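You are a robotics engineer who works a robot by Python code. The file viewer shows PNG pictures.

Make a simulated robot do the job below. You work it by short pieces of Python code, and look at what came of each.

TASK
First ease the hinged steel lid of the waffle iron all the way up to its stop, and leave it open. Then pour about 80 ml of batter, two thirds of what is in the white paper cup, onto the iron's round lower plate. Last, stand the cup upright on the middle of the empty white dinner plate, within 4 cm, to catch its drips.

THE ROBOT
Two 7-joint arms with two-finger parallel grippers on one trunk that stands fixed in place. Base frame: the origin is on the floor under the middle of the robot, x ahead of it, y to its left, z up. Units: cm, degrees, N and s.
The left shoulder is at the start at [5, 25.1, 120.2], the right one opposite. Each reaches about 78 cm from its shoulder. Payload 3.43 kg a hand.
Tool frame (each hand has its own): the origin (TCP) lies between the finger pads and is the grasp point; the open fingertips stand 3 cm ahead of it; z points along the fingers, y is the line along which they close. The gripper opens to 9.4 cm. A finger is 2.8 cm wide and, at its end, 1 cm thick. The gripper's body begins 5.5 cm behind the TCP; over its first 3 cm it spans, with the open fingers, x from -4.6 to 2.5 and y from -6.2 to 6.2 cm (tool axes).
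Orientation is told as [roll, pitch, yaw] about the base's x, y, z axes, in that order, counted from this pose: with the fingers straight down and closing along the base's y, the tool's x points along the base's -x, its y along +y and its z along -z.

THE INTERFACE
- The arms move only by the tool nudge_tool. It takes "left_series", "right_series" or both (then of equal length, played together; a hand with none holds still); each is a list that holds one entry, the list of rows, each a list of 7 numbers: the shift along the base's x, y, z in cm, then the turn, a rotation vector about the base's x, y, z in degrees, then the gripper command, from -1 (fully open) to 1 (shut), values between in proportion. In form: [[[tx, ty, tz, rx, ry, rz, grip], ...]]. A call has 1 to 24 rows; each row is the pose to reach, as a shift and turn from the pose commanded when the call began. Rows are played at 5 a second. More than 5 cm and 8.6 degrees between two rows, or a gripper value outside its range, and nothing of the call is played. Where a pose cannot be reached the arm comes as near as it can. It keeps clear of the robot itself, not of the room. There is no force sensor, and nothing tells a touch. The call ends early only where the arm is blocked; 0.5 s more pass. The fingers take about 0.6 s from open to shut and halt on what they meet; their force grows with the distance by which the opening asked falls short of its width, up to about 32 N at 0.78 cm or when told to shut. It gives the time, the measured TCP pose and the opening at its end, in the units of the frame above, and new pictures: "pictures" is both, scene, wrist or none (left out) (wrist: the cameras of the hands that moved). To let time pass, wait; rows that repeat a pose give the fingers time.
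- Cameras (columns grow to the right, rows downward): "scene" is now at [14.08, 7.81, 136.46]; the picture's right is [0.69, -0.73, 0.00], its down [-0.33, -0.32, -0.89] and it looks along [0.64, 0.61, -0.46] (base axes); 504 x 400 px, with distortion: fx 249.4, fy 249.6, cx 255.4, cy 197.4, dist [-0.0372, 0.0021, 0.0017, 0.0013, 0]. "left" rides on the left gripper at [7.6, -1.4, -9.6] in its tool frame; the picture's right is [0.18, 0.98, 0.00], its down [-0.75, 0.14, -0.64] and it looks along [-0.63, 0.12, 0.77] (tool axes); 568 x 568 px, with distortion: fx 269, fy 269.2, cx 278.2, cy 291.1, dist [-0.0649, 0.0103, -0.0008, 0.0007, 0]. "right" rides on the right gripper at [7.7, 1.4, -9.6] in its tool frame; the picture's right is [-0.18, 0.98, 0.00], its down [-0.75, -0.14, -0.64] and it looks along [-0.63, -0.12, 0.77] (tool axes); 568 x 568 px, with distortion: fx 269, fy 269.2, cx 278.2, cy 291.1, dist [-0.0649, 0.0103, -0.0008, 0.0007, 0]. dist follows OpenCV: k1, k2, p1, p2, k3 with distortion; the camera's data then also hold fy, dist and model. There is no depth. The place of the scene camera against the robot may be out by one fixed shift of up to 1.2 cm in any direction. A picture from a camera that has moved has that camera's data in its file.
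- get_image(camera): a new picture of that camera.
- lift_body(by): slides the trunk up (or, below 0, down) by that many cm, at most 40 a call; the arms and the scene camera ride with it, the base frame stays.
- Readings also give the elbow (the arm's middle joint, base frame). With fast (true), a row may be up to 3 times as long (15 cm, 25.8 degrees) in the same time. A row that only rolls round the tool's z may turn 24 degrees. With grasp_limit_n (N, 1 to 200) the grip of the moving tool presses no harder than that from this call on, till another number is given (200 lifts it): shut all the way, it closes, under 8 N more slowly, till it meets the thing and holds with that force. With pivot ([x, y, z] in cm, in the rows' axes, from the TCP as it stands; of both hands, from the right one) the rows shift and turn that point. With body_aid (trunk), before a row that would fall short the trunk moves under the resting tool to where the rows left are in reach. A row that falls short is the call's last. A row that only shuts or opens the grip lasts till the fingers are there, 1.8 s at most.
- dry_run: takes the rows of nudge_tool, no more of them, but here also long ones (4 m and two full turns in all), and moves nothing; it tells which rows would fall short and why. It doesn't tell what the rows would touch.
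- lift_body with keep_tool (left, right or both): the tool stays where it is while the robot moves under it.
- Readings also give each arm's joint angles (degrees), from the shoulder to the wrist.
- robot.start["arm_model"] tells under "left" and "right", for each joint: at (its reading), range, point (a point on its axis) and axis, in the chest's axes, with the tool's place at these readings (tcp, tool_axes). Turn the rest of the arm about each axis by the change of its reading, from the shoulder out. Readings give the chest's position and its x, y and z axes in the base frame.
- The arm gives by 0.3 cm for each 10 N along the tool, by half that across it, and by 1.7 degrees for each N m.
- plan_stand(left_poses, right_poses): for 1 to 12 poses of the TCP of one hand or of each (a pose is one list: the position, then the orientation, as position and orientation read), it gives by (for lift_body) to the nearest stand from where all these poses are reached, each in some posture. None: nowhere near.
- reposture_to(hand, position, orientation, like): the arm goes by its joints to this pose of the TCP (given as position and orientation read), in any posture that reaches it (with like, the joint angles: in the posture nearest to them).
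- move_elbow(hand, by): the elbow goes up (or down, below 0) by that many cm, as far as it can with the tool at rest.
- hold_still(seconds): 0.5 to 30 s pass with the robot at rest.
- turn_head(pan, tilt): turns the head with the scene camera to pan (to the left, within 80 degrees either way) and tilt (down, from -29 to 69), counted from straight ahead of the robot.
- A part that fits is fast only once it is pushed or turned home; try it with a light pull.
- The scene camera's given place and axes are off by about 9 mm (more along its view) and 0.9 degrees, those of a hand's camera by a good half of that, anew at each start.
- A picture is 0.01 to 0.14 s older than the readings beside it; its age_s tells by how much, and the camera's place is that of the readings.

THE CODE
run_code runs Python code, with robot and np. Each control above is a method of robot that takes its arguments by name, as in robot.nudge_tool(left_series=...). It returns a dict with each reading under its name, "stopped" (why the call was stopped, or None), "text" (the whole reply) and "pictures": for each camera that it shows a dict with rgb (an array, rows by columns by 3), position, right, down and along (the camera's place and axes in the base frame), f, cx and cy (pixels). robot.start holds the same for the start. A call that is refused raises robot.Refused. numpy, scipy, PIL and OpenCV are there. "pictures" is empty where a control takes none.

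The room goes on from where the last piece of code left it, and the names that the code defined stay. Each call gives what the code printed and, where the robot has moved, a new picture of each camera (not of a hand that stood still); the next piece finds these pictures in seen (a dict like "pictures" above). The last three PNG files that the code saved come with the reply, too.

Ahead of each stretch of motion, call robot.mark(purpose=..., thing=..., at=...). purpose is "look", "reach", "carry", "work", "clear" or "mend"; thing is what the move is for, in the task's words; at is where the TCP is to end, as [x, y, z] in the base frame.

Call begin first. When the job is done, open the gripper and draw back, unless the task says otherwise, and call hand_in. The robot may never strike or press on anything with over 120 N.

Request:
begin()

```text
The code runs in /workdir/runs/start0.
clock: 0.0
left_position: [27.53, 29.55, 140.05]
left_orientation: [0.0, 0.0, -0.1]
left_grip_width: 9.39
left_joint angles: [3.2, 144.4, 36.5, 87.5, -28.7, 115.2, -149.6]
left_elbow: [5.45, 41.38, 145.04]
right_position: [27.84, 2.09, 140.06]
right_orientation: [0.1, 0.0, 0.0]
right_grip_width: 9.39
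right_joint angles: [147.3, -1.4, -86.2, 60.6, -36.7, 115.2, -103.1]
right_elbow: [21.03, -22.47, 145.24]
trunk travel left (down, up): [-41.7, 1.4]
chest position: [-0.02, -0.08, 120.09]
chest axes: [[1.0, 0.0, 0.0], [0.0, 1.0, 0.0], [0.0, 0.0, 1.0]]
head pan, tilt: [43.5, 27.3]
at 0 s; pictures: scene, right, left
```

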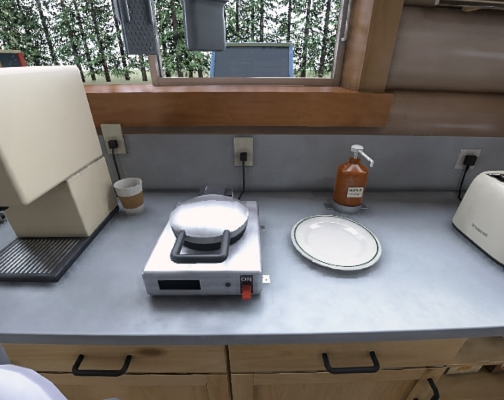

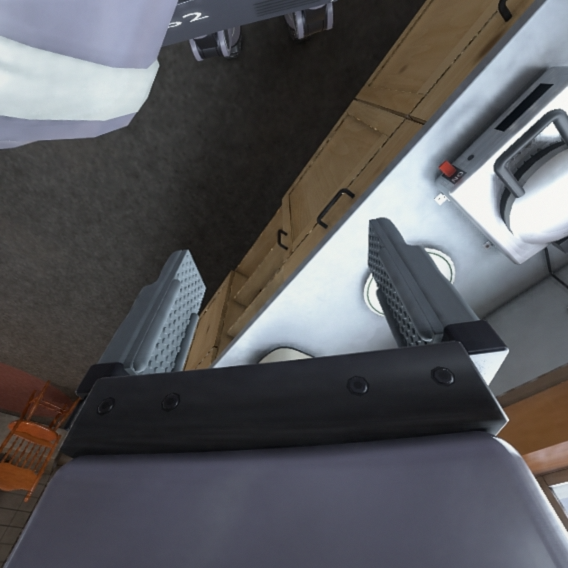

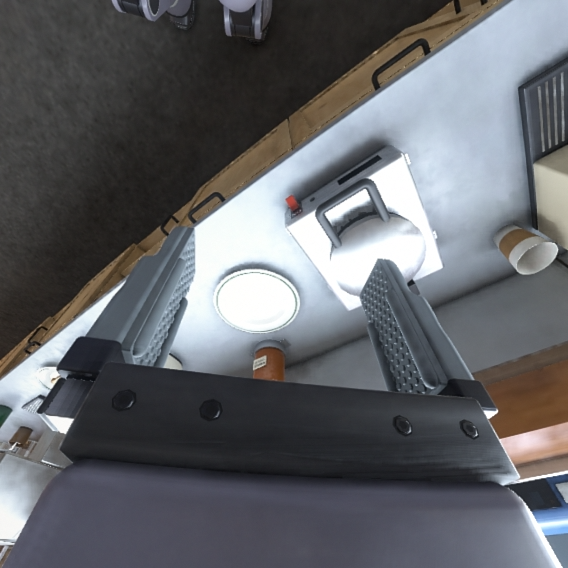

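```python
import numpy as np, cv2
from PIL import Image
S=robot.start
print(S.keys())
for k,v in S.items():
    if k not in('pictures','text'): print(k,v)
for k,p in S['pictures'].items():
    print(k,{a:b for a,b in p.items() if a!='rgb'})
def up(p,name,box=None,s=3):
    im=Image.fromarray(p['rgb'])
    if box: im=im.crop(box)
    im=im.resize((im.width*s,im.height*s),Image.BICUBIC); im.save(name)
up(S['pictures']['scene'],'a.png',(90,120,400,320),4)
up(S['pictures']['left'],'b.png',(200,110,568,350),4)
up(S['pictures']['right'],'c.png',(350,40,568,320),4)
```

```text
dict_keys(['stopped', 'text', 'clock', 'left_position', 'left_orientation', 'left_grip_width', 'left_joint angles', 'left_elbow', 'right_position', 'right_orientation', 'right_grip_width', 'right_joint angles', 'right_elbow', 'trunk travel left (down, up)', 'chest position', 'chest axes', 'head pan, tilt', 'pictures', 'arm_model'])
stopped None
clock 0.0
left_position [27.53, 29.55, 140.05]
left_orientation [0.0, 0.0, -0.1]
left_grip_width 9.39
left_joint angles [3.2, 144.4, 36.5, 87.5, -28.7, 115.2, -149.6]
left_elbow [5.45, 41.38, 145.04]
right_position [27.84, 2.09, 140.06]
right_orientation [0.1, 0.0, 0.0]
right_grip_width 9.39
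right_joint angles [147.3, -1.4, -86.2, 60.6, -36.7, 115.2, -103.1]
right_elbow [21.03, -22.47, 145.24]
trunk travel left (down, up) [-41.7, 1.4]
chest position [-0.02, -0.08, 120.09]
chest axes [[1.0, 0.0, 0.0], [0.0, 1.0, 0.0], [0.0, 0.0, 1.0]]
head pan, tilt [43.5, 27.3]
arm_model {'left': {'at': [3.18, 144.4, 36.52, 87.54, -28.66, 115.16, -149.64], 'range': [[-66.0, 170.0], [-23.0, 147.0], [-147.0, 147.0], [2.0, 144.0], [-164.0, 164.0], [-115.0, 115.0], [-172.0, 172.0]], 'point': [[5.0, 18.67, 0.0], [5.0, 25.11, 0.0], [4.6, 30.31, 7.25], [5.22, 41.47, 24.94], [12.26, 38.45, 30.45], [27.55, 29.47, 38.77], [27.54, 29.47, 33.27]], 'axis': [[0.0, -1.0, 0.0], [0.9985, 0.0, 0.0555], [0.0451, -0.5822, -0.8118], [0.6201, 0.6534, -0.4341], [-0.7805, 0.4584, -0.425], [0.5064, 0.8623, 0.0001], [0.0001, -0.0001, 1.0]], 'slides': [False, False, False, False, False, False, False], 'tcp': [27.54, 29.48, 19.77], 'tool_axes': [[-1.0, 0.0011, 0.0001], [0.0011, 1.0, 0.0001], [-0.0001, 0.0001, -1.0]]}, 'right': {'at': [147.25, -1.36, -86.16, 60.61, -36.75, 115.16, -103.06], 'range': [[-66.0, 170.0], [-23.0, 147.0], [-147.0, 147.0], [2.0, 144.0], [-164.0, 164.0], [-115.0, 115.0], [-172.0, 172.0]], 'point': [[5.0, -18.67, 0.0], [5.0, -25.11, 0.0], [9.83, -24.9, 7.51], [20.95, -22.41, 25.06], [23.86, -15.23, 30.44], [27.87, 2.02, 38.8], [27.87, 2.03, 33.3]], 'axis': [[0.0, -1.0, 0.0], [0.8411, 0.0, -0.5409], [0.5408, 0.0237, 0.8408], [-0.8383, -0.067, 0.541], [0.2051, 0.8808, 0.4268], [-0.9739, 0.2268, 0.0], [0.0005, 0.0018, -1.0]], 'slides': [False, False, False, False, False, False, False], 'tcp': [27.88, 2.05, 19.8], 'tool_axes': [[-1.0, 0.0009, -0.0005], [0.0009, 1.0, 0.0018], [0.0005, 0.0018, -1.0]]}}
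scene {'position': array([ 14.08,   7.81, 136.46]), 'right': array([ 0.6883, -0.7255,  0.    ]), 'down': array([-0.3324, -0.3153, -0.8889]), 'along': array([ 0.6448,  0.6118, -0.4581]), 'f': 249.4, 'cx': 255.4, 'cy': 197.4, 'fy': 249.6, 'dist': array([-0.0372,  0.0021,  0.0017,  0.0013,  0.    ]), 'model': 'radial', 'age_s': 0.038}
right {'position': array([ 20.21,   3.38, 149.56]), 'right': array([0.1838, 0.9829, 0.0032]), 'down': array([ 0.7535, -0.143 ,  0.6418]), 'along': array([ 0.6313, -0.1156, -0.7669]), 'f': 269.0, 'cx': 278.2, 'cy': 291.1, 'fy': 269.2, 'dist': array([-0.0649,  0.0103, -0.0008,  0.0007,  0.    ]), 'model': 'radial', 'age_s': 0.027}
left {'position': array([ 20.01,  28.12, 149.57]), 'right': array([-0.1832,  0.9831,  0.0018]), 'down': array([0.7538, 0.1393, 0.6422]), 'along': array([ 0.631 ,  0.119 , -0.7665]), 'f': 269.0, 'cx': 278.2, 'cy': 291.1, 'fy': 269.2, 'dist': array([-0.0649,  0.0103, -0.0008,  0.0007,  0.    ]), 'model': 'radial', 'age_s': 0.033}
at 0 s; pictures: a.png, b.png, c.png
```

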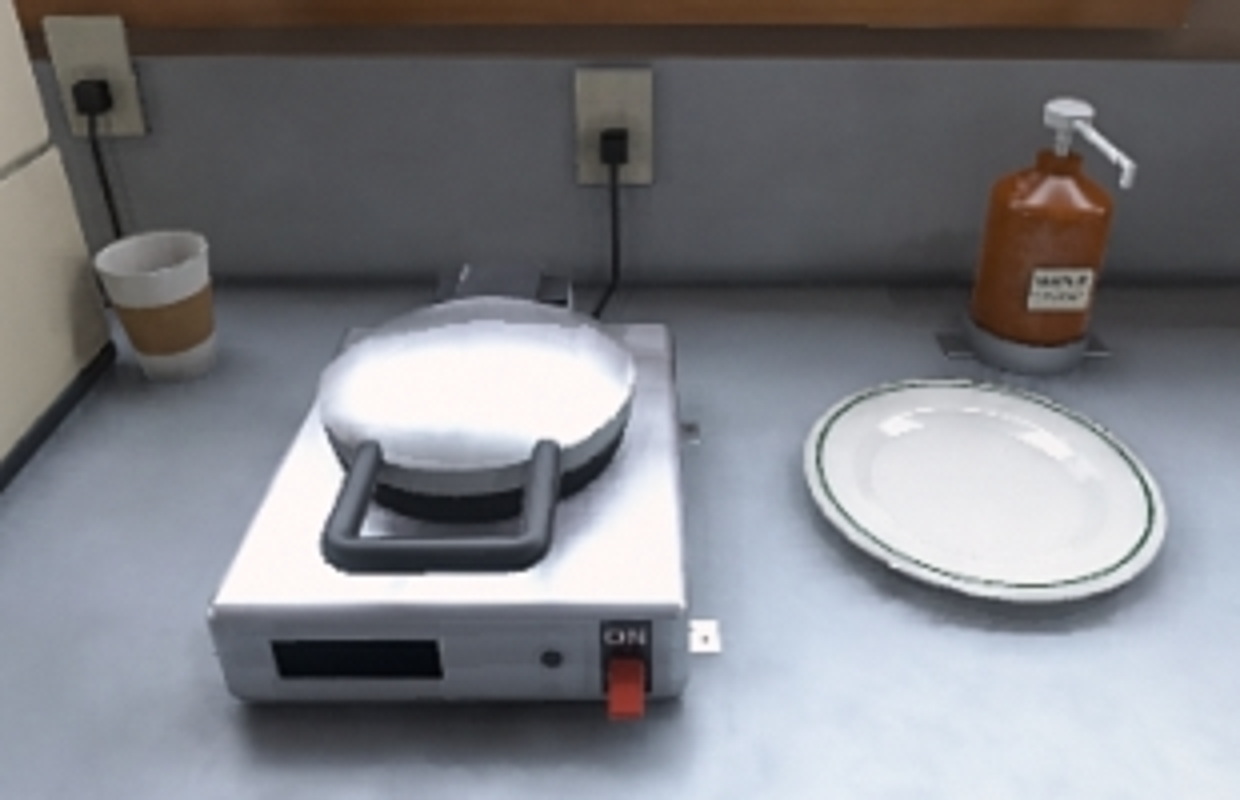

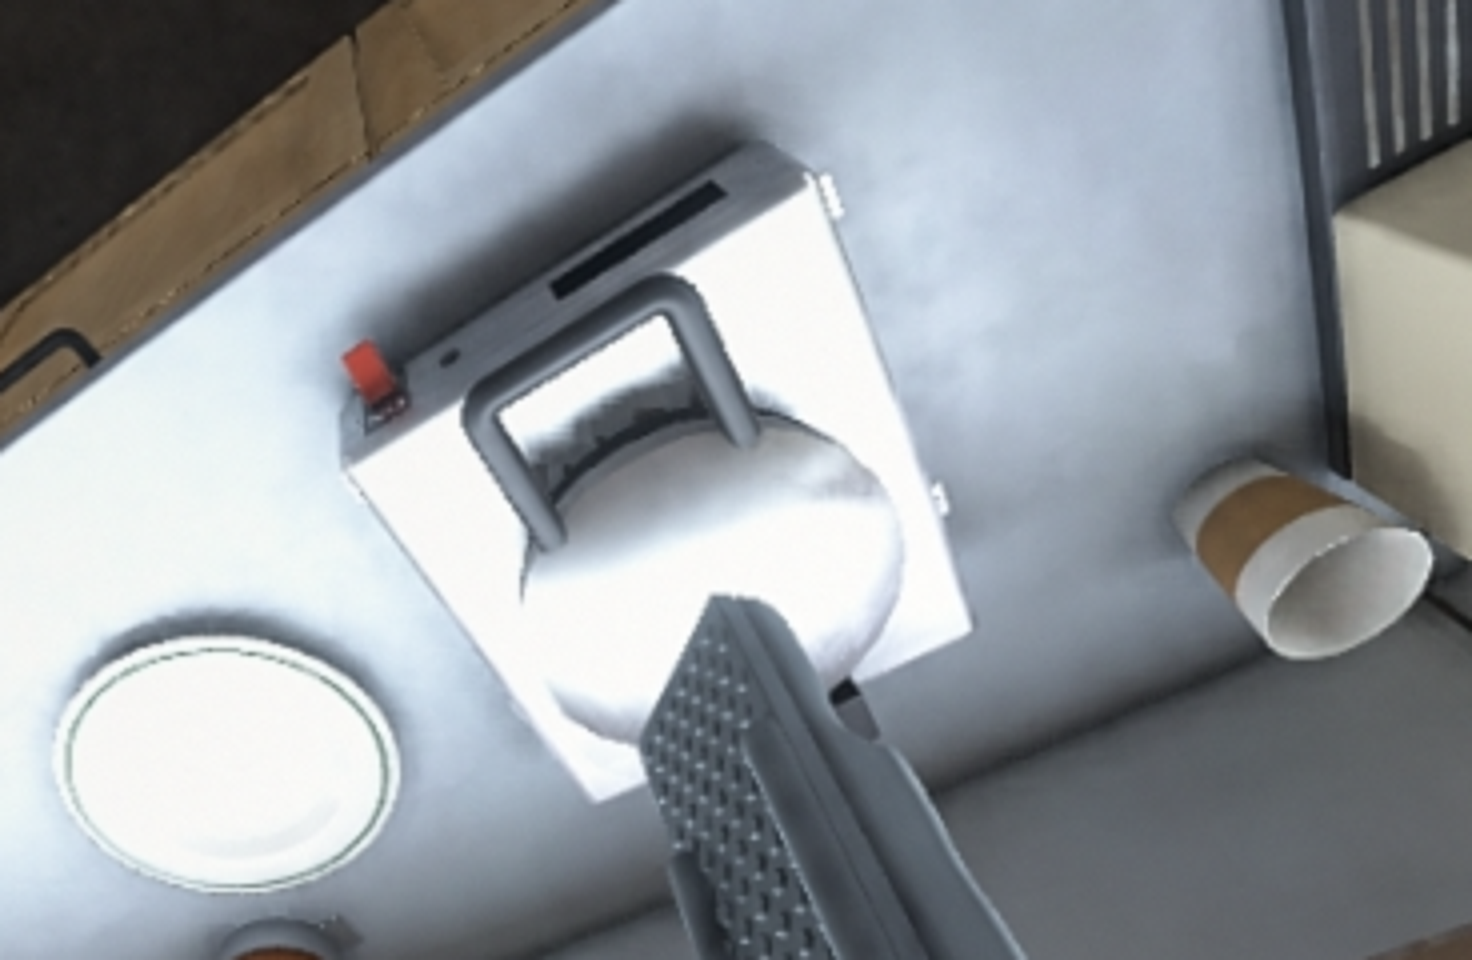

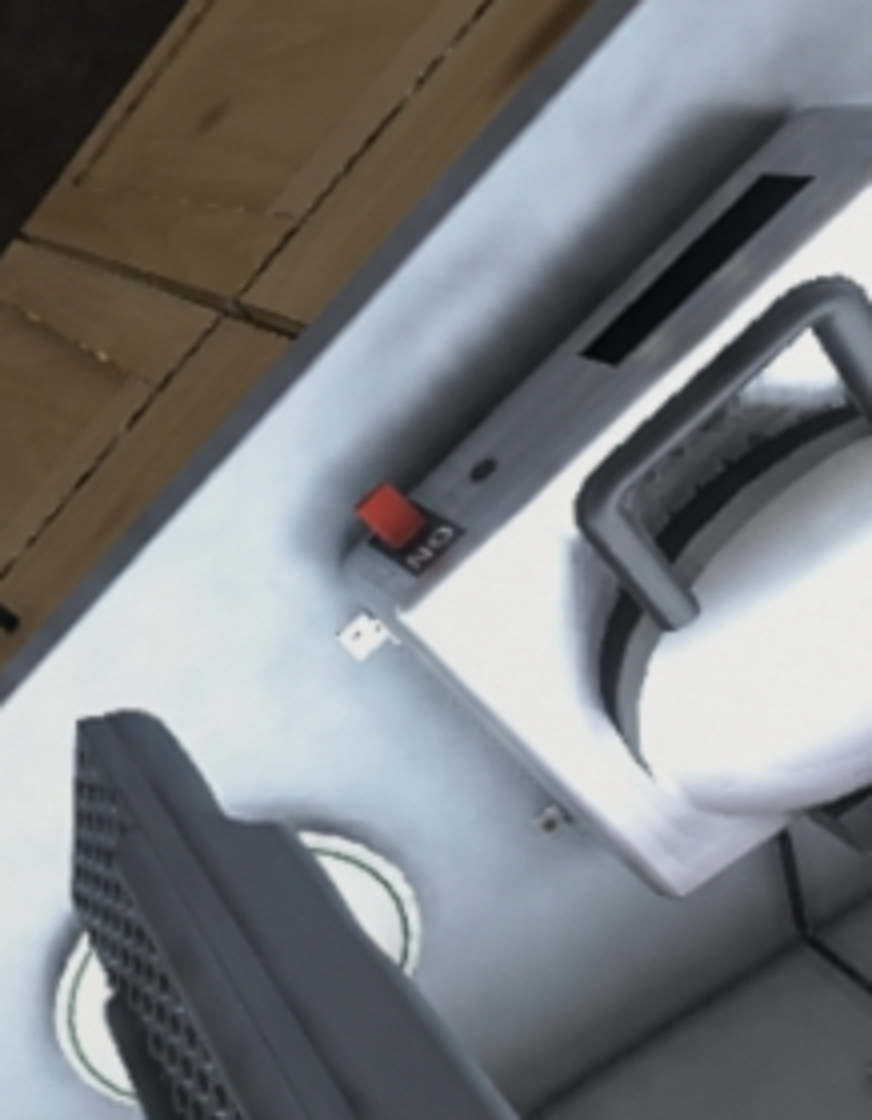

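```python
def K(p): return np.array([[p['f'],0,p['cx']],[0,p['fy'],p['cy']],[0,0,1.]])
def RC(p): return np.array([p['right'],p['down'],p['along']])
def ray(p,uv):
    n=cv2.undistortPointsIter(np.array([[uv]],float),K(p),np.array(p['dist']),None,None,(cv2.TERM_CRITERIA_COUNT,50,0))[0,0]
    d=RC(p).T@np.array([n[0],n[1],1]); return np.array(p['position']),d/np.linalg.norm(d)
def proj(p,X):
    X=np.atleast_2d(X).astype(float)
    Y=(X-p['position'])@RC(p).T
    return cv2.projectPoints(Y,np.zeros(3),np.zeros(3),K(p),np.array(p['dist']))[0][:,0]
def tri(*obs):
    A=np.zeros((3,3));b=np.zeros(3);rs=[]
    for p,uv in obs:
        o,d=ray(p,uv);M=np.eye(3)-np.outer(d,d);A+=M;b+=M@o;rs.append((o,M))
    X=np.linalg.solve(A,b)
    return X,[round(float(np.linalg.norm(M@(X-o))),2) for o,M in rs]
def onz(p,uv,z):
    o,d=ray(p,uv);return o+d*(z-o[2])/d[2]
P0=S['pictures'];sc,lf,rt=P0['scene'],P0['left'],P0['right']
def A(x,y): return (sc,(90+(x+.5)/4-.5,120+(y+.5)/4-.5))
def B(x,y): return (lf,(200+(x+.5)/4-.5,110+(y+.5)/4-.5))
def C(x,y): return (rt,(350+(x+.5)/4-.5,40+(y+.5)/4-.5))
np.set_printoptions(precision=2,suppress=True,linewidth=150)
pts={
'top FR':(A(685,606),B(346,467),C(399,612)),
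'top FL':(A(213,606),B(812,180)),
'top BR':(A(668,326),B(596,801),C(678,897)),
'top BL':(A(350,328),B(972,628)),
'lamp':(A(552,658),B(450,357),C(484,470)),
'disp TL':(A(272,641),B(727,196),C(812,178)),
'disp TR':(A(438,640),B(558,299),C(614,366)),
'disp BR':(A(443,678),B(550,285),C(582,353)),
'tabR':(A(705,637),C(360,636)),
'tabR2':(A(690,432),C(548,822)),
'hand R root':(A(546,447),B(551,541),C(682,615)),
'hand L root':(A(370,448),B(744,436)),
'hand R cor':(A(535,552),B(483,408),C(600,505)),
'hand L cor':(A(342,552),B(680,291),C(835,298)),
'cup rim c':(A(152,254),B(1350,592)),
'plate c':(A(985,485),B(226,762)),
}
for k,v in pts.items(): print(k,*tri(*v))
```

```text
top FR [44.91 34.64 96.98] [0.63, 0.39, 0.66]
top FL [26.56 51.95 98.79] [0.43, 0.43]
top BR [65.09 55.24 98.53] [0.7, 0.3, 0.93]
top BL [ 46.18  70.82 100.77] [0.24, 0.24]
lamp [39.18 39.11 94.23] [0.74, 0.29, 0.65]
disp TL [28.48 49.42 96.08] [0.84, 0.34, 0.73]
disp TR [34.78 43.23 95.85] [0.79, 0.25, 0.73]
disp BR [34.87 43.47 92.88] [0.73, 0.39, 0.59]
tabR [48.34 36.05 91.08] [0.66, 0.66]
tabR2 [61.22 48.83 93.67] [0.74, 0.74]
hand R root [ 44.13  44.62 103.03] [0.77, 0.29, 0.76]
hand L root [ 36.56  51.35 104.14] [0.41, 0.41]
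hand R cor [ 38.84  39.79 101.64] [0.52, 0.1, 0.47]
hand L cor [ 31.8   46.69 101.98] [0.53, 0.14, 0.44]
cup rim c [ 38.17  86.33 104.76] [0.12, 0.12]
plate c [72.27 31.24 92.01] [0.36, 0.36]
at 0 s; pictures: none, as the robot has not moved
```

```python
up(sc,'a.png',None,3)
up(lf,'b.png',None,2)
up(sc,'c.png',(100,165,280,260),8)
```

```text
at 0 s; pictures: a.png, b.png, c.png
```

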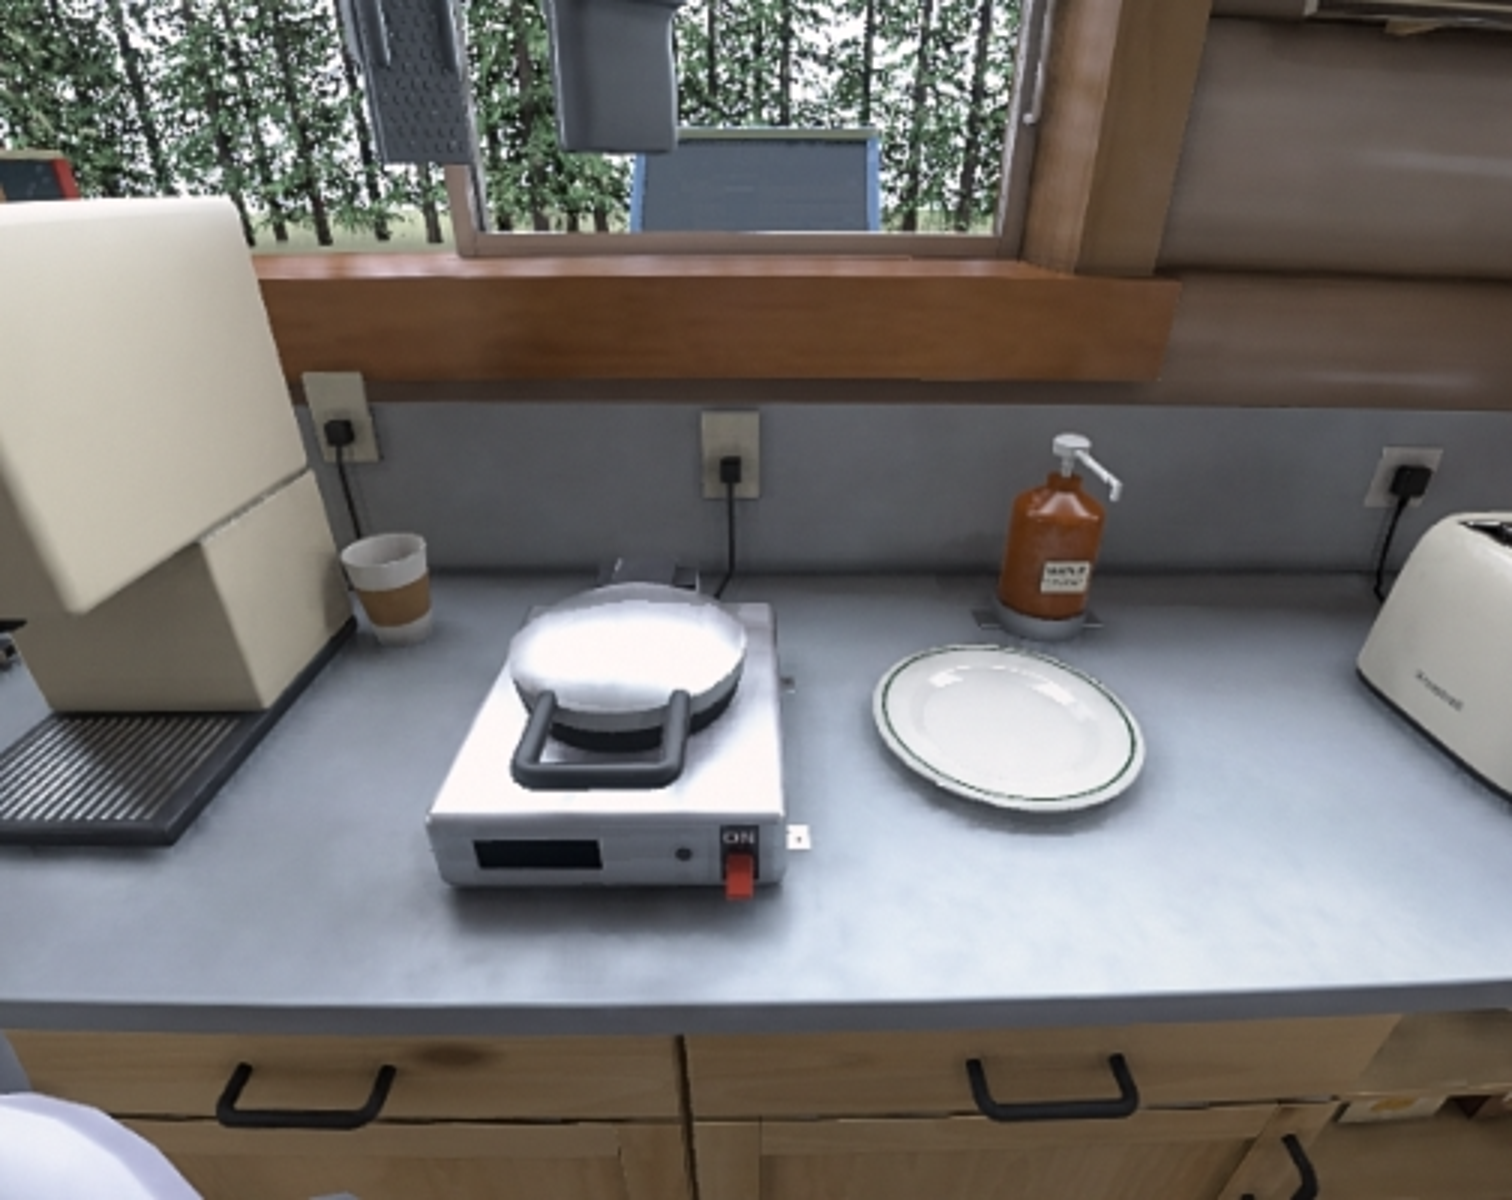

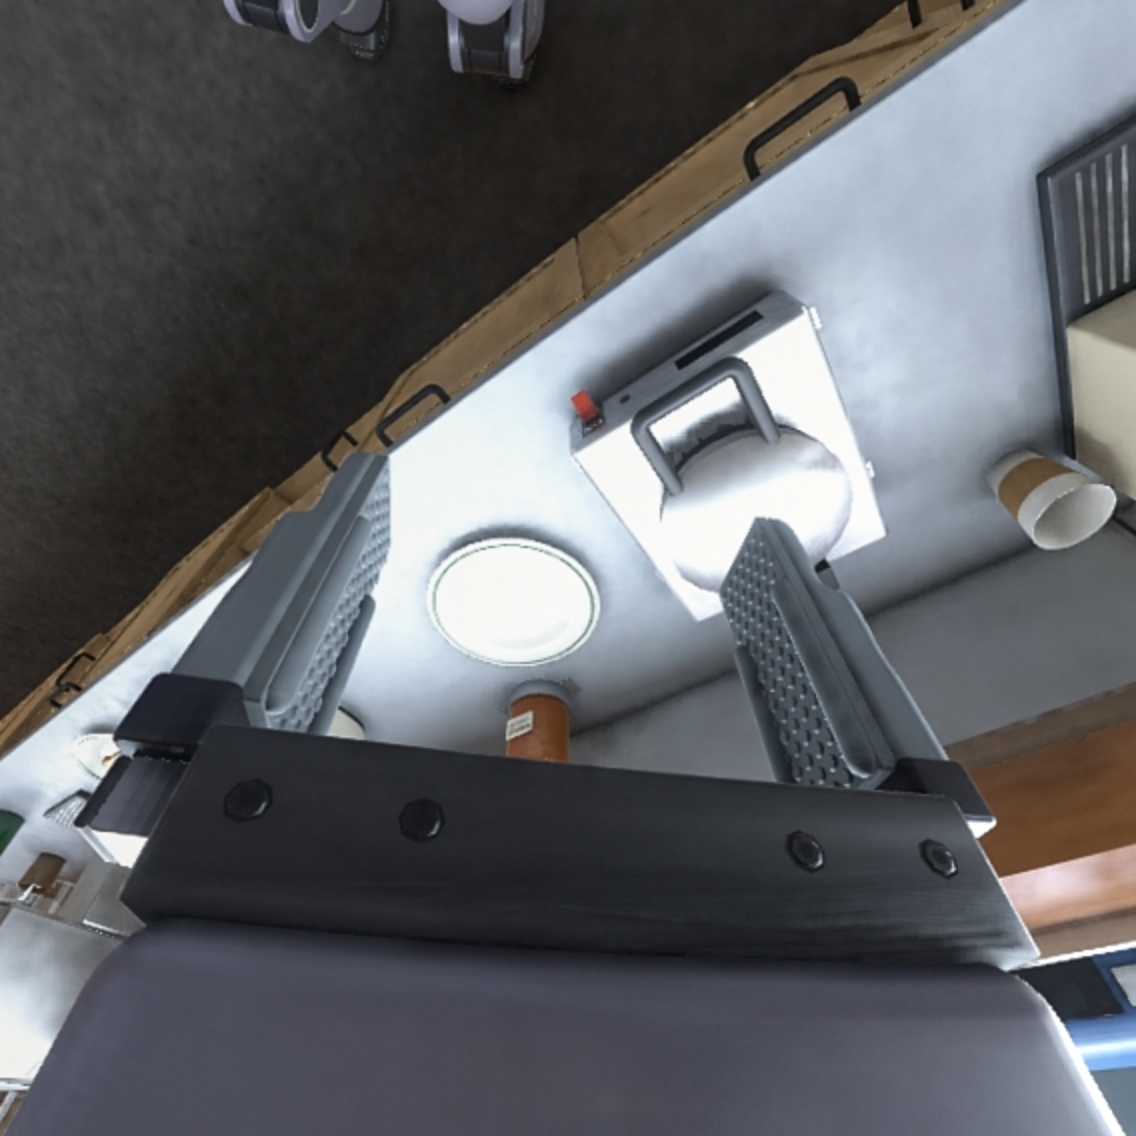

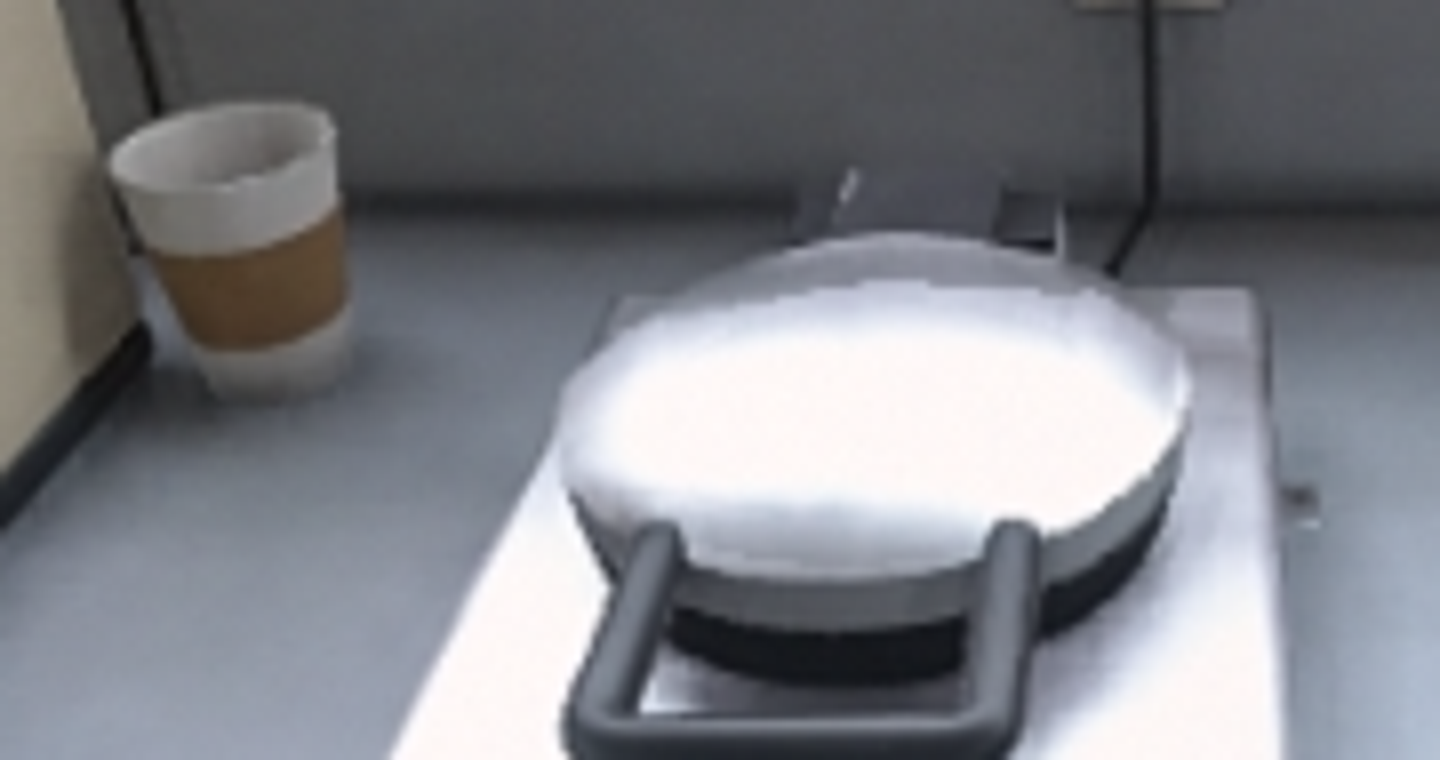

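```python
from scipy.optimize import least_squares
from scipy.spatial.transform import Rotation as Rot
def corr(p,off):
    q=dict(p);R=RC(p)
    q['position']=np.array(p['position'])+R.T@off[:3]
    R2=Rot.from_rotvec(np.radians(off[3:])).as_matrix()@R
    q['right'],q['down'],q['along']=R2
    return q
for n,p in P0.items(): p['cam']=n
# iron frame: u right, v into the counter; origin on robot origin
def UV(yaw):
    a=np.radians(yaw);return np.array([[np.sin(a),-np.cos(a),0],[np.cos(a),np.sin(a),0],[0,0,1]]) # rows u,v,z
par0=dict(yaw=46,uc=-4.5,hw=12.6,vf=56,vb=85,zt=98,lu=0,lz=94,d1=-14,d2=-5,dz1=96,dz2=93,hb=5,hv=55.6,hz=102,hv2=63,hz2=103,zc=91,tu=10,tv1=59,tv2=77)
def W(P,u,v,z): return UV(P['yaw']).T@np.array([u,v,z])
OBS=[]
def add(f,*obs,s=0.6):
    for p,uv in obs: OBS.append((f,p,np.array(uv),s))
add(lambda P:W(P,P['uc']+P['hw'],P['vf'],P['zt']),*pts['top FR'],s=.8)
add(lambda P:W(P,P['uc']-P['hw'],P['vf'],P['zt']),*pts['top FL'],s=.8)
add(lambda P:W(P,P['uc']+P['hw'],P['vb'],P['zt']),*pts['top BR'],s=.8)
add(lambda P:W(P,P['uc']-P['hw'],P['vb'],P['zt']),*pts['top BL'],s=.8)
add(lambda P:W(P,P['lu'],P['vf']-.4,P['lz']),*pts['lamp'])
add(lambda P:W(P,P['d1'],P['vf']-.3,P['dz1']),*pts['disp TL'])
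add(lambda P:W(P,P['d2'],P['vf']-.3,P['dz1']),*pts['disp TR'])
add(lambda P:W(P,P['d2'],P['vf']-.3,P['dz2']),*pts['disp BR'])
add(lambda P:W(P,P['d1'],P['vf']-.3,P['dz2']),A(278,678),B(712,181),C(762,175))
add(lambda P:W(P,P['tu'],P['tv1'],P['zc']+.2),*pts['tabR'])
add(lambda P:W(P,P['tu'],P['tv2'],P['zc']+.2),*pts['tabR2'])
add(lambda P:W(P,P['uc']+P['hb'],P['hv'],P['hz']),*pts['hand R cor'],s=1)
add(lambda P:W(P,P['uc']-P['hb'],P['hv'],P['hz']),*pts['hand L cor'],s=1)
add(lambda P:W(P,P['uc']+P['hb'],P['hv2'],P['hz2']),*pts['hand R root'],s=1.2)
add(lambda P:W(P,P['uc']-P['hb'],P['hv2'],P['hz2']),*pts['hand L root'],s=1.2)
def free(name,X0,*obs,s=1.):
    for i,c in enumerate('xyz'): par0[name+c]=X0[i]
    add(lambda P:np.array([P[name+'x'],P[name+'y'],P[name+'z']]),*obs,s=s)
def A3(x,y): return (sc,((x+.5)/3-.5,(y+.5)/3-.5))
def B2(x,y): return (lf,((x+.5)/2-.5,(y+.5)/2-.5))
free('cup',[38,86,104],*pts['cup rim c'])
free('pl',[72,31,92],*pts['plate c'],s=1.5)
free('cm1',[10,70,93],A3(168,828),B2(1046,178),s=1.5)
free('cm2',[20,80,93],A3(268,708),B2(1068,326),s=1.5)
free('gap',[30,30,85],A3(683,1119),B2(576,237),C(20,235),s=1.)
free('lab',[80,40,97],A3(1065,577),B2(519,724),s=1.)
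PRI={}
def solve(verbose=True):
    global PAR,OFF
    names=list(par0);cams=['scene','left','right']
    sig={'scene':np.array([.8,.8,1.1,.55,.55,.55]),'left':np.array([.3,.3,.4,.3,.3,.3]),'right':np.array([.3,.3,.4,.3,.3,.3])}
    def un(x): return dict(zip(names,x)),{c:x[len(names)+6*i:len(names)+6*i+6] for i,c in enumerate(cams)}
    def res(x):
        P,O=un(x);cache={};r=[]
        for f,p,uv,s in OBS:
            if id(p) not in cache: cache[id(p)]=corr(p,O[p['cam']])
            r+=list((proj(cache[id(p)],f(P))[0]-uv)/s)
        for c in cams: r+=list(O[c]/sig[c])
        for k,(m,s) in PRI.items(): r.append((P[k]-m)/s)
        return np.array(r)
    r=least_squares(res,np.r_[[par0[n] for n in names],np.zeros(18)],loss='soft_l1',f_scale=2)
    PAR,OFF=un(r.x);sd=np.sqrt(np.diag(np.linalg.pinv(r.jac.T@r.jac)))
    if verbose:
        print({n:(round(PAR[n],2),round(sd[i],2)) for i,n in enumerate(names)});print(OFF);print('rms',np.sqrt(np.mean(r.fun**2)))
    return r
r=solve();print(r.fun.round(1))
M=UV(PAR['yaw'])
for n in['cup','pl','cm1','cm2','gap','lab']: print(n,M@np.array([PAR[n+c] for c in 'xyz']))
```

```text
{'yaw': (np.float64(44.99), np.float64(0.27)), 'uc': (np.float64(-5.29), np.float64(0.41)), 'hw': (np.float64(12.81), np.float64(0.3)), 'vf': (np.float64(56.38), np.float64(0.79)), 'vb': (np.float64(87.02), np.float64(1.5)), 'zt': (np.float64(96.69), np.float64(1.25)), 'lu': (np.float64(0.36), np.float64(0.37)), 'lz': (np.float64(93.12), np.float64(1.33)), 'd1': (np.float64(-14.97), np.float64(0.54)), 'd2': (np.float64(-5.87), np.float64(0.41)), 'dz1': (np.float64(94.35), np.float64(1.31)), 'dz2': (np.float64(91.59), np.float64(1.38)), 'hb': (np.float64(5.07), np.float64(0.13)), 'hv': (np.float64(55.95), np.float64(0.78)), 'hz': (np.float64(101.2),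 np.float64(1.14)), 'hv2': (np.float64(63.86), np.float64(0.99)), 'hz2': (np.float64(101.69), np.float64(1.18)), 'zc': (np.float64(89.2), np.float64(1.71)), 'tu': (np.float64(9.23), np.float64(0.43)), 'tv1': (np.float64(60.87), np.float64(1.2)), 'tv2': (np.float64(82.5), np.float64(1.79)), 'cupx': (np.float64(40.53), np.float64(0.91)), 'cupy': (np.float64(92.77), np.float64(2.74)), 'cupz': (np.float64(99.8), np.float64(1.79)), 'plx': (np.float64(74.74), np.float64(2.16)), 'ply': (np.float64(31.26), np.float64(0.73)), 'plz': (np.float64(89.48), np.float64(2.14)), 'cm1x': (np.float64(12.84), np.float64(0.46)), 'cm1y': (np.float64(71.83), np.float64(1.77)), 'cm1z': (np.float64(91.73), np.float64(1.84)), 'cm2x': (np.float64(23.48), np.float64(0.49)), 'cm2y': (np.float64(83.77), np.float64(2.45)), 'cm2z': (np.float64(91.49), np.float64(2.12)), 'gapx': (np.float64(31.39), np.float64(0.67)), 'gapy': (np.float64(32.85), np.float64(0.83)), 'gapz': (np.float64(57.47), np.float64(5.71)), 'labx': (np.float64(93.77), np.float64(2.48)), 'laby': (np.float64(35.42), np.float64(0.75)), 'labz': (np.float64(97.56), np.float64(1.67))}
{'scene': array([ 0.96, -0.89,  0.92,  1.63,  0.09,  0.48]), 'left': array([ 0.09, -0.17, -0.18,  0.18,  0.17, -0.1 ]), 'right': array([-0.03,  0.01,  0.12,  0.12, -0.22, -0.15])}
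rms 4.439000206200696
[-1.1 -0.4 -0.1 -1.6  1.3  0.7 -0.7  0.4 -0.5 -1.6 -0.2 -0.2 -1.2  0.1 -0.3  0.5  0.5 -0.4 -0.1 -0.   0.2 -0.1  0.4 -0.1 -0.1  0.1  1.   0.5  0.8
 -0.2 -0.1 -0.6  0.3  0.6  1.   0.6  0.7 -0.3  0.4 -0.8  0.4 -0.8 -1.3  0.7  2.3 -0.5  0.1  0.1  0.3 -0.4 -0.2 -0.1 -0.3  0.1 -0.3 -0.2 -0.1 -0.1
 -0.3 -0.9 -1.2  1.4 -0.8  0.4 -1.1 -0.7 -0.7  0.6 -1.3 -0.8 -0.1  0.3  0.9 -0.5  0.9 -0.2  0.4  0.3  0.1 -0.2 -0.6  0.2 -0.2  0.3 -0.7  0.5 -0.5
  0.7  0.1 -0.   0.  -0.1 -0.3  0.1 -0.1  0.2 -0.8 38.7 -1.2  5.1 29.4  0.3 -0.1  0.1 -0.1  0.1  1.2 -1.1  0.8  3.   0.2  0.9  0.3 -0.6 -0.5  0.6
  0.6 -0.3 -0.1  0.   0.3  0.4 -0.7 -0.5]
cup [-36.95  94.25  99.8 ]
pl [30.74 74.95 89.48]
cm1 [-41.71  59.87  91.73]
cm2 [-42.64  75.83  91.49]
gap [-1.03 45.42 57.47]
lab [41.25 91.35 97.56]
at 0 s; pictures: none, as the robot has not moved
```

```python
OBS=[o for i,o in enumerate(OBS) if i not in (len(OBS)-3,len(OBS)-4,len(OBS)-5)]
for c in 'xyz': par0.pop('gap'+c)
def show():
    print({n:round(float(v),2) for n,v in PAR.items()});print(OFF)
r=solve(False);show();print(np.sqrt(np.mean(r.fun**2)))
M=UV(PAR['yaw'])
for n in['cup','pl','cm1','cm2','lab']: print(n,M@np.array([PAR[n+c] for c in 'xyz']))
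scc=corr(sc,OFF['scene'])
# fingertips of left in the scene picture
for y in(29.55+4.7,29.55-4.7,29.55-5.7):
    for x in(27.53-1.4,27.53+1.4):
        print(x,y,(proj(sc,[x,y,137.05])+.5)*3,(proj(scc,[x,y,137.05])+.5)*3)
AM=S['arm_model']['left']
def FK(q,zc=120.09,full=False):
    R=np.eye(3);t=np.zeros(3);ps=[]
    for i in range(7):
        ps.append(R@np.array(AM['point'][i])+t)
        a=np.array(AM['axis'][i]);a=a/np.linalg.norm(a);p=np.array(AM['point'][i])
        Ri=Rot.from_rotvec(a*np.radians(q[i]-AM['at'][i])).as_matrix()
        t=t+R@(p-Ri@p);R=R@Ri
    c=np.array([-.02,-.08,zc])
    T=R@np.array(AM['tcp'])+t+c;Rt=R@np.array(AM['tool_axes']).T
    return (T,Rt,np.array(ps)+c) if full else (T,Rt)
print(FK(AM['at']))
R0=np.diag([-1.,1,-1])
def rpy2R(o): return Rot.from_euler('xyz',o,degrees=True).as_matrix()@R0
def R2rpy(R): return Rot.from_matrix(R@R0.T).as_euler('xyz',degrees=True)
```

```text
{'yaw': 44.99, 'uc': -5.35, 'hw': 12.76, 'vf': 56.29, 'vb': 86.91, 'zt': 96.75, 'lu': 0.29, 'lz': 93.17, 'd1': -15.01, 'd2': -5.92, 'dz1': 94.38, 'dz2': 91.64, 'hb': 5.06, 'hv': 55.87, 'hz': 101.19, 'hv2': 63.78, 'hz2': 101.69, 'zc': 89.53, 'tu': 9.12, 'tv1': 60.63, 'tv2': 82.18, 'cupx': 40.38, 'cupy': 92.3, 'cupz': 100.17, 'plx': 73.62, 'ply': 31.12, 'plz': 90.4, 'cm1x': 12.81, 'cm1y': 72.22, 'cm1z': 91.37, 'cm2x': 23.49, 'cm2y': 83.92, 'cm2z': 91.43, 'labx': 92.03, 'laby': 35.12, 'labz': 98.55}
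{'scene': array([ 0.78, -0.1 ,  1.1 ,  0.96,  0.08,  0.56]), 'left': array([ 0.03, -0.12, -0.15, -0.  ,  0.15, -0.24]), 'right': array([ 0.02,  0.04, -0.02,  0.17, -0.19,  0.01])}
0.6199258029823179
cup [-36.73  93.81 100.17]
pl [30.03 74.07 90.4 ]
cm1 [-42.02  60.11  91.37]
cm2 [-42.74  75.94  91.43]
lab [40.22 89.91 98.55]
26.130000000000003 34.25 [[431.45 196.1 ]] [[393.   162.16]]
28.93 34.25 [[509.69 196.04]] [[477.9  163.67]]
26.130000000000003 24.85 [[600.85 186.87]] [[559.71 147.85]]
28.93 24.85 [[687.91 188.54]] [[656.65 152.29]]
26.130000000000003 23.85 [[625.72 185.67]] [[584.67 145.87]]
28.93 23.85 [[713.33 187.63]] [[682.59 150.81]]
(array([ 27.52,  29.4 , 139.86]), array([[-1.,  0., -0.],
       [ 0.,  1.,  0.],
       [ 0.,  0., -1.]]))
at 0 s; pictures: none, as the robot has not moved
```

```python
M=UV(45.0)
def Wc(u,v,z): return M.T@np.array([u,v,z],float)
def toC(X): return M@np.array(X,float)
def toolR(head,pitch,roll):
    # head: deg left of +v ; pitch: deg down ; roll: clockwise from behind, 0 = camera on top
    a=np.radians(45+head);p=np.radians(pitch)
    z=np.array([np.cos(a)*np.cos(p),np.sin(a)*np.cos(p),-np.sin(p)])
    x=np.array([np.cos(a)*np.sin(p),np.sin(a)*np.sin(p),np.cos(p)])
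    x=Rot.from_rotvec(z*np.radians(roll)).apply(x)
    return np.column_stack([x,np.cross(z,x),z])
RNG=np.array(AM['range'])
AX=np.array(AM['axis']);AX/=np.linalg.norm(AX,axis=1)[:,None];PT=np.array(AM['point'])
def rod(a,t):
    Kx=np.array([[0,-a[2],a[1]],[a[2],0,-a[0]],[-a[1],a[0],0]]);return np.eye(3)+np.sin(t)*Kx+(1-np.cos(t))*Kx@Kx
def FKJ(q,zc):
    R=np.eye(3);t=np.zeros(3);ps=[];ax=[]
    for i in range(7):
        ps.append(R@PT[i]+t);ax.append(R@AX[i])
        Ri=rod(AX[i],np.radians(q[i]-AM['at'][i]));t=t+R@(PT[i]-Ri@PT[i]);R=R@Ri
    T=R@np.array(AM['tcp'])+t;ps=np.array(ps);ax=np.array(ax)
    J=np.vstack([np.cross(ax,T-ps).T,ax.T*20])*np.pi/180
    c=np.array([0,0,zc+.1])
    return T+c,R@np.array(AM['tool_axes']).T,J,ps+c
def IK(T,R,q0,zc=120.09,it=80):
    q=np.array(q0,float)
    for _ in range(it):
        t,r,J,ps=FKJ(q,zc)
        e=np.r_[T-t,20*Rot.from_matrix(R@r.T).as_rotvec()]
        if np.linalg.norm(e)<.02: break
        act=np.ones(7)
        for _2 in range(3):
            Ja=J*act
            dq=Ja.T@np.linalg.solve(Ja@Ja.T+1e-4*np.eye(6),e)
            bad=((q<=RNG[:,0]+1.01)&(dq<0))|((q>=RNG[:,1]-1.01)&(dq>0))
            if not bad.any(): break
            act[bad]=0
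        dq*=min(1,15/max(1e-9,np.abs(dq).max()))
        q=np.clip(q+dq,RNG[:,0]+1,RNG[:,1]-1)
    return q,np.linalg.norm(e),ps
rg=np.random.default_rng(0)
def sols(T,R,zc=120.09,n=25):
    out=[]
    for _ in range(n):
        q,e,ps=IK(T,R,rg.uniform(RNG[:,0],RNG[:,1]),zc)
        if e<.05: out.append((q,toC(ps[3])))
    out.sort(key=lambda a:a[0][2])
    for q,el in out: print('  ',q.round(0),el.round(0))
    return out
for roll in(-90,90):
    print('handle',roll);o=sols(Wc(-5.3,56,101.2),toolR(0,30,roll))
    print('top',roll);o=sols(Wc(-5.3,90,128),toolR(0,30,roll))
print('cup');o=sols(Wc(-36.3,92.8,96),toolR(17,8,0),106)
# max reach
best=0
for q4 in range(2,30,2):
    t,r,J,ps=FKJ([0,40,0,q4,0,0,0],0);print(q4,round(np.linalg.norm(ps[5]-ps[1]),2),end='; ')
```

```text
handle -90
   [ 68.  86. -94. 143.  10. -95.  20.] [-33.  45. 119.]
   [-14.  54.   1. 143.  -5. -97. -17.] [-33.  37. 103.]
   [ -40.  111.    6.  143. -163.   90. -140.] [-28.  47. 127.]
   [ -9.  18.  12. 143. -18. -89. -53.] [-23.  26.  92.]
   [  1. -15.  25. 143. 156.  76.  93.] [-8. 18. 91.]
   [  3. -19.  27. 143. -25. -74. -91.] [-6. 18. 92.]
   [  5. -21.  29. 143. 155.  73.  87.] [-5. 17. 92.]
top -90
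   [ 127.   52. -126.   44.   73.  -52.  -49.] [-19.  49. 131.]
   [ 122.   54. -114.   44.   66.  -55.  -50.] [-19.  49. 130.]
   [107.  55. -80.  44.  47. -63. -56.] [-18.  50. 126.]
   [ 104.   54.  -72.   44. -137.   64.  122.] [-18.  50. 125.]
   [  89.   47.  -31.   44. -163.   70.  111.] [-14.  51. 122.]
   [  89.   47.  -30.   44. -163.   70.  111.] [-14.  51. 122.]
   [-42. 146.  -6.  44. 129. -32. -55.] [-13.  46. 137.]
   [-42. 144.  -1.  44. -56.  33. 127.] [-14.  46. 137.]
   [-42. 142.   5.  44. -64.  35. 129.] [-15.  46. 136.]
   [ 87.  28.  21.  44. 155.  69.  90.] [ -6.  50. 121.]
   [ 88.  27.  23.  44. 152.  68.  89.] [ -6.  50. 121.]
   [ 93.  20.  43.  44. 134.  63.  81.] [ -3.  49. 123.]
   [ 93.  19.  44.  44. 133.  63.  81.] [ -3.  49. 123.]
   [ -55.  127.   59.   44. -110.   53.  131.] [-19.  49. 130.]
   [-65. 125.  83.  44.  56. -59. -53.] [-19.  50. 128.]
   [ 129.   18.  132.   44. -153.  -28.  -91.] [ -6.  45. 137.]
   [133.  23. 145.  44.   1.  26. 102.] [ -8.  45. 138.]
   [133.  23. 146.  44.   1.  26. 102.] [ -8.  45. 138.]
handle 90
   [-11.  28.   9. 143. -15. -92. 136.] [-26.  29.  94.]
   [-10.  20.  11. 143. 163.  90. -52.] [-24.  27.  92.]
   [ -9.  19.  12. 143. 162.  90. -53.] [-23.  26.  92.]
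   [ -9.  18.  12. 143. 162.  89. -54.] [-23.  26.  92.]
   [ -9.  18.  12. 143. -18. -89. 126.] [-23.  26.  92.]
   [ -7.   8.  15. 143. 159.  86. -64.] [-19.  23.  91.]
   [ -1.  -9.  22. 143. -24. -79. 100.] [-11.  20.  91.]
   [  5. -21.  29. 143. 155.  73. -94.] [-4. 17. 92.]
   [  5. -22.  29. 143. -25. -73.  86.] [-4. 17. 92.]
   [  5. -22.  29. 143. -25. -73.  86.] [-4. 17. 92.]
   [  5. -22.  29. 143. -25. -73.  86.] [-4. 17. 92.]
   [  5. -22.  29. 143. -25. -73.  85.] [-4. 17. 92.]
   [  5. -22.  29. 143. -25. -73.  85.] [-4. 17. 92.]
top 90
   [ 133.   48. -143.   44.  -95.   47.  -47.] [-18.  48. 133.]
   [ 124.   53. -119.   44. -111.   54.  -50.] [-19.  49. 130.]
   [ 123.   53. -116.   44. -113.   54.  -50.] [-19.  49. 130.]
   [ 103.   54.  -69.   44. -139.   65.  -58.] [-17.  51. 125.]
   [ 86.  41. -13.  44.   4. -71. 104.] [-12.  51. 121.]
   [-42. 146.  -6.  44. 130. -32. 125.] [-13.  46. 137.]
   [-42. 146.  -6.  44. -50.  32. -55.] [-13.  46. 137.]
   [-42. 146.  -5.  44. -51.  32. -55.] [-14.  46. 137.]
   [-42. 145.  -4.  44. -52.  32. -54.] [-14.  46. 137.]
   [ 86.  38.  -4.  44.  -3. -71. 100.] [-10.  51. 120.]
   [-46. 133.  30.  44. -89.  45. -47.] [-18.  48. 134.]
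   [ -51.  129.   49.   44. -104.   51.  -48.] [-18.  49. 132.]
   [ 103.   13.   69.   44.  109.   53. -106.] [ -1.  47. 127.]
   [105.  12.  75.  44. -76. -51.  73.] [ -1.  47. 128.]
   [ 130.   19.  136.   44. -160.  -27.   92.] [ -7.  45. 137.]
   [133.  23. 146.  44.   1.  27. -78.] [ -8.  45. 138.]
   [133.  23. 146.  44.   1.  27. -78.] [ -8.  45. 138.]
cup
   [ 108.   77. -144.   39.    1.  -19.  -55.] [-29.  47. 107.]
   [  39.   77.  -34.   39.    1.  -20. -100.] [-30.  46. 101.]
   [-63. 114.  -7.  39.  -0. -19. -18.] [-25.  49. 110.]
   [  31.   67.    2.   39.    1.  -20. -130.] [-28.  46.  97.]
   [  38.   56.   31.   39.    1.  -20. -166.] [-24.  47.  95.]
   [  39.   55.   34.   39.    1.  -20. -171.] [-24.  47.  95.]
   [ 48.  49.  51.  39.   0. -20. 165.] [-20.  48.  95.]
   [ 49.  48.  53.  39.   0. -20. 161.] [-20.  48.  95.]
   [ 53.  46.  59.  39.  -0. -20. 152.] [-19.  49.  95.]
   [ 55.  45.  62.  39.  -0. -20. 148.] [-18.  49.  96.]
   [ 61.  44.  71.  39.  -0. -20. 134.] [-17.  50.  97.]
   [ 74.  42.  90.  39.  -1. -20. 104.] [-15.  51. 100.]
2 58.63; 4 58.67; 6 58.7; 8 58.71; 10 58.69; 12 58.67; 14 58.62; 16 58.56; 18 58.47; 20 58.37; 22 58.26; 24 58.12; 26 57.97; 28 57.8;
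at 0 s; pictures: none, as the robot has not moved
```

```python
CUR=dict(S)
def pose(c=None):
    c=c or CUR
    return np.array(c['left_position']),rpy2R(c['left_orientation'])
def rows_from(T0,Ra,poses,grips):
    out=[]
    for (T,R),g in zip(poses,grips):
        out.append([*map(float,T-T0),*map(float,np.degrees(Rot.from_matrix(R@Ra.T).as_rotvec())),float(g)])
    return out
def gw(w): return 1-2*w/9.4
def arc(th,hv=85,hz=101,Rr=29,u=-5.3): return Wc(u,hv-Rr*np.cos(np.radians(th)),hz+Rr*np.sin(np.radians(th)))
T0,Ra=pose()
for roll in(-90,90):
    Rg=toolR(0,40,roll)
    ps=[(arc(0)-9*Rg[:,2],Rg),(arc(0)-.7*Rg[:,2],Rg)]
    for th in(15,30,45,60,75,90,100,110):
        R=toolR(0,min(40,40-(th-90)*.8),roll);ps.append((arc(th)-.7*R[:,2],R))
    d=robot.dry_run(left_series=[rows_from(T0,Ra,ps,[0]*len(ps))])
    print(roll,d)
```

```text
-90 {'stopped': None, 'text': 'left hand would fall short: row 1, 2, 3, 5, 6, 7, 8, 9, 10 (row 1: joint 4 at its end (1 is at the shoulder); short by 10.3 cm and 20.0 degrees; another posture of the arm reaches the last pose; with body_aid the robot looks for a place from which the rows are in reach)', 'left hand would fall short': 'row 1, 2, 3, 5, 6, 7, 8, 9, 10 (row 1: joint 4 at its end (1 is at the shoulder); short by 10.3 cm and 20.0 degrees; another posture of the arm reaches the last pose; with body_aid the robot looks for a place from which the rows are in reach)', 'pictures': {}}
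90 {'stopped': None, 'text': 'left hand would fall short: row 1, 2, 3, 4 (row 1: joint 4 at its end (1 is at the shoulder); short by 13.7 cm and 55.0 degrees; another posture of the arm reaches the last pose; with body_aid the robot looks for a place from which the rows are in reach)', 'left hand would fall short': 'row 1, 2, 3, 4 (row 1: joint 4 at its end (1 is at the shoulder); short by 13.7 cm and 55.0 degrees; another posture of the arm reaches the last pose; with body_aid the robot looks for a place from which the rows are in reach)', 'pictures': {}}
at 0 s; pictures: scene
```

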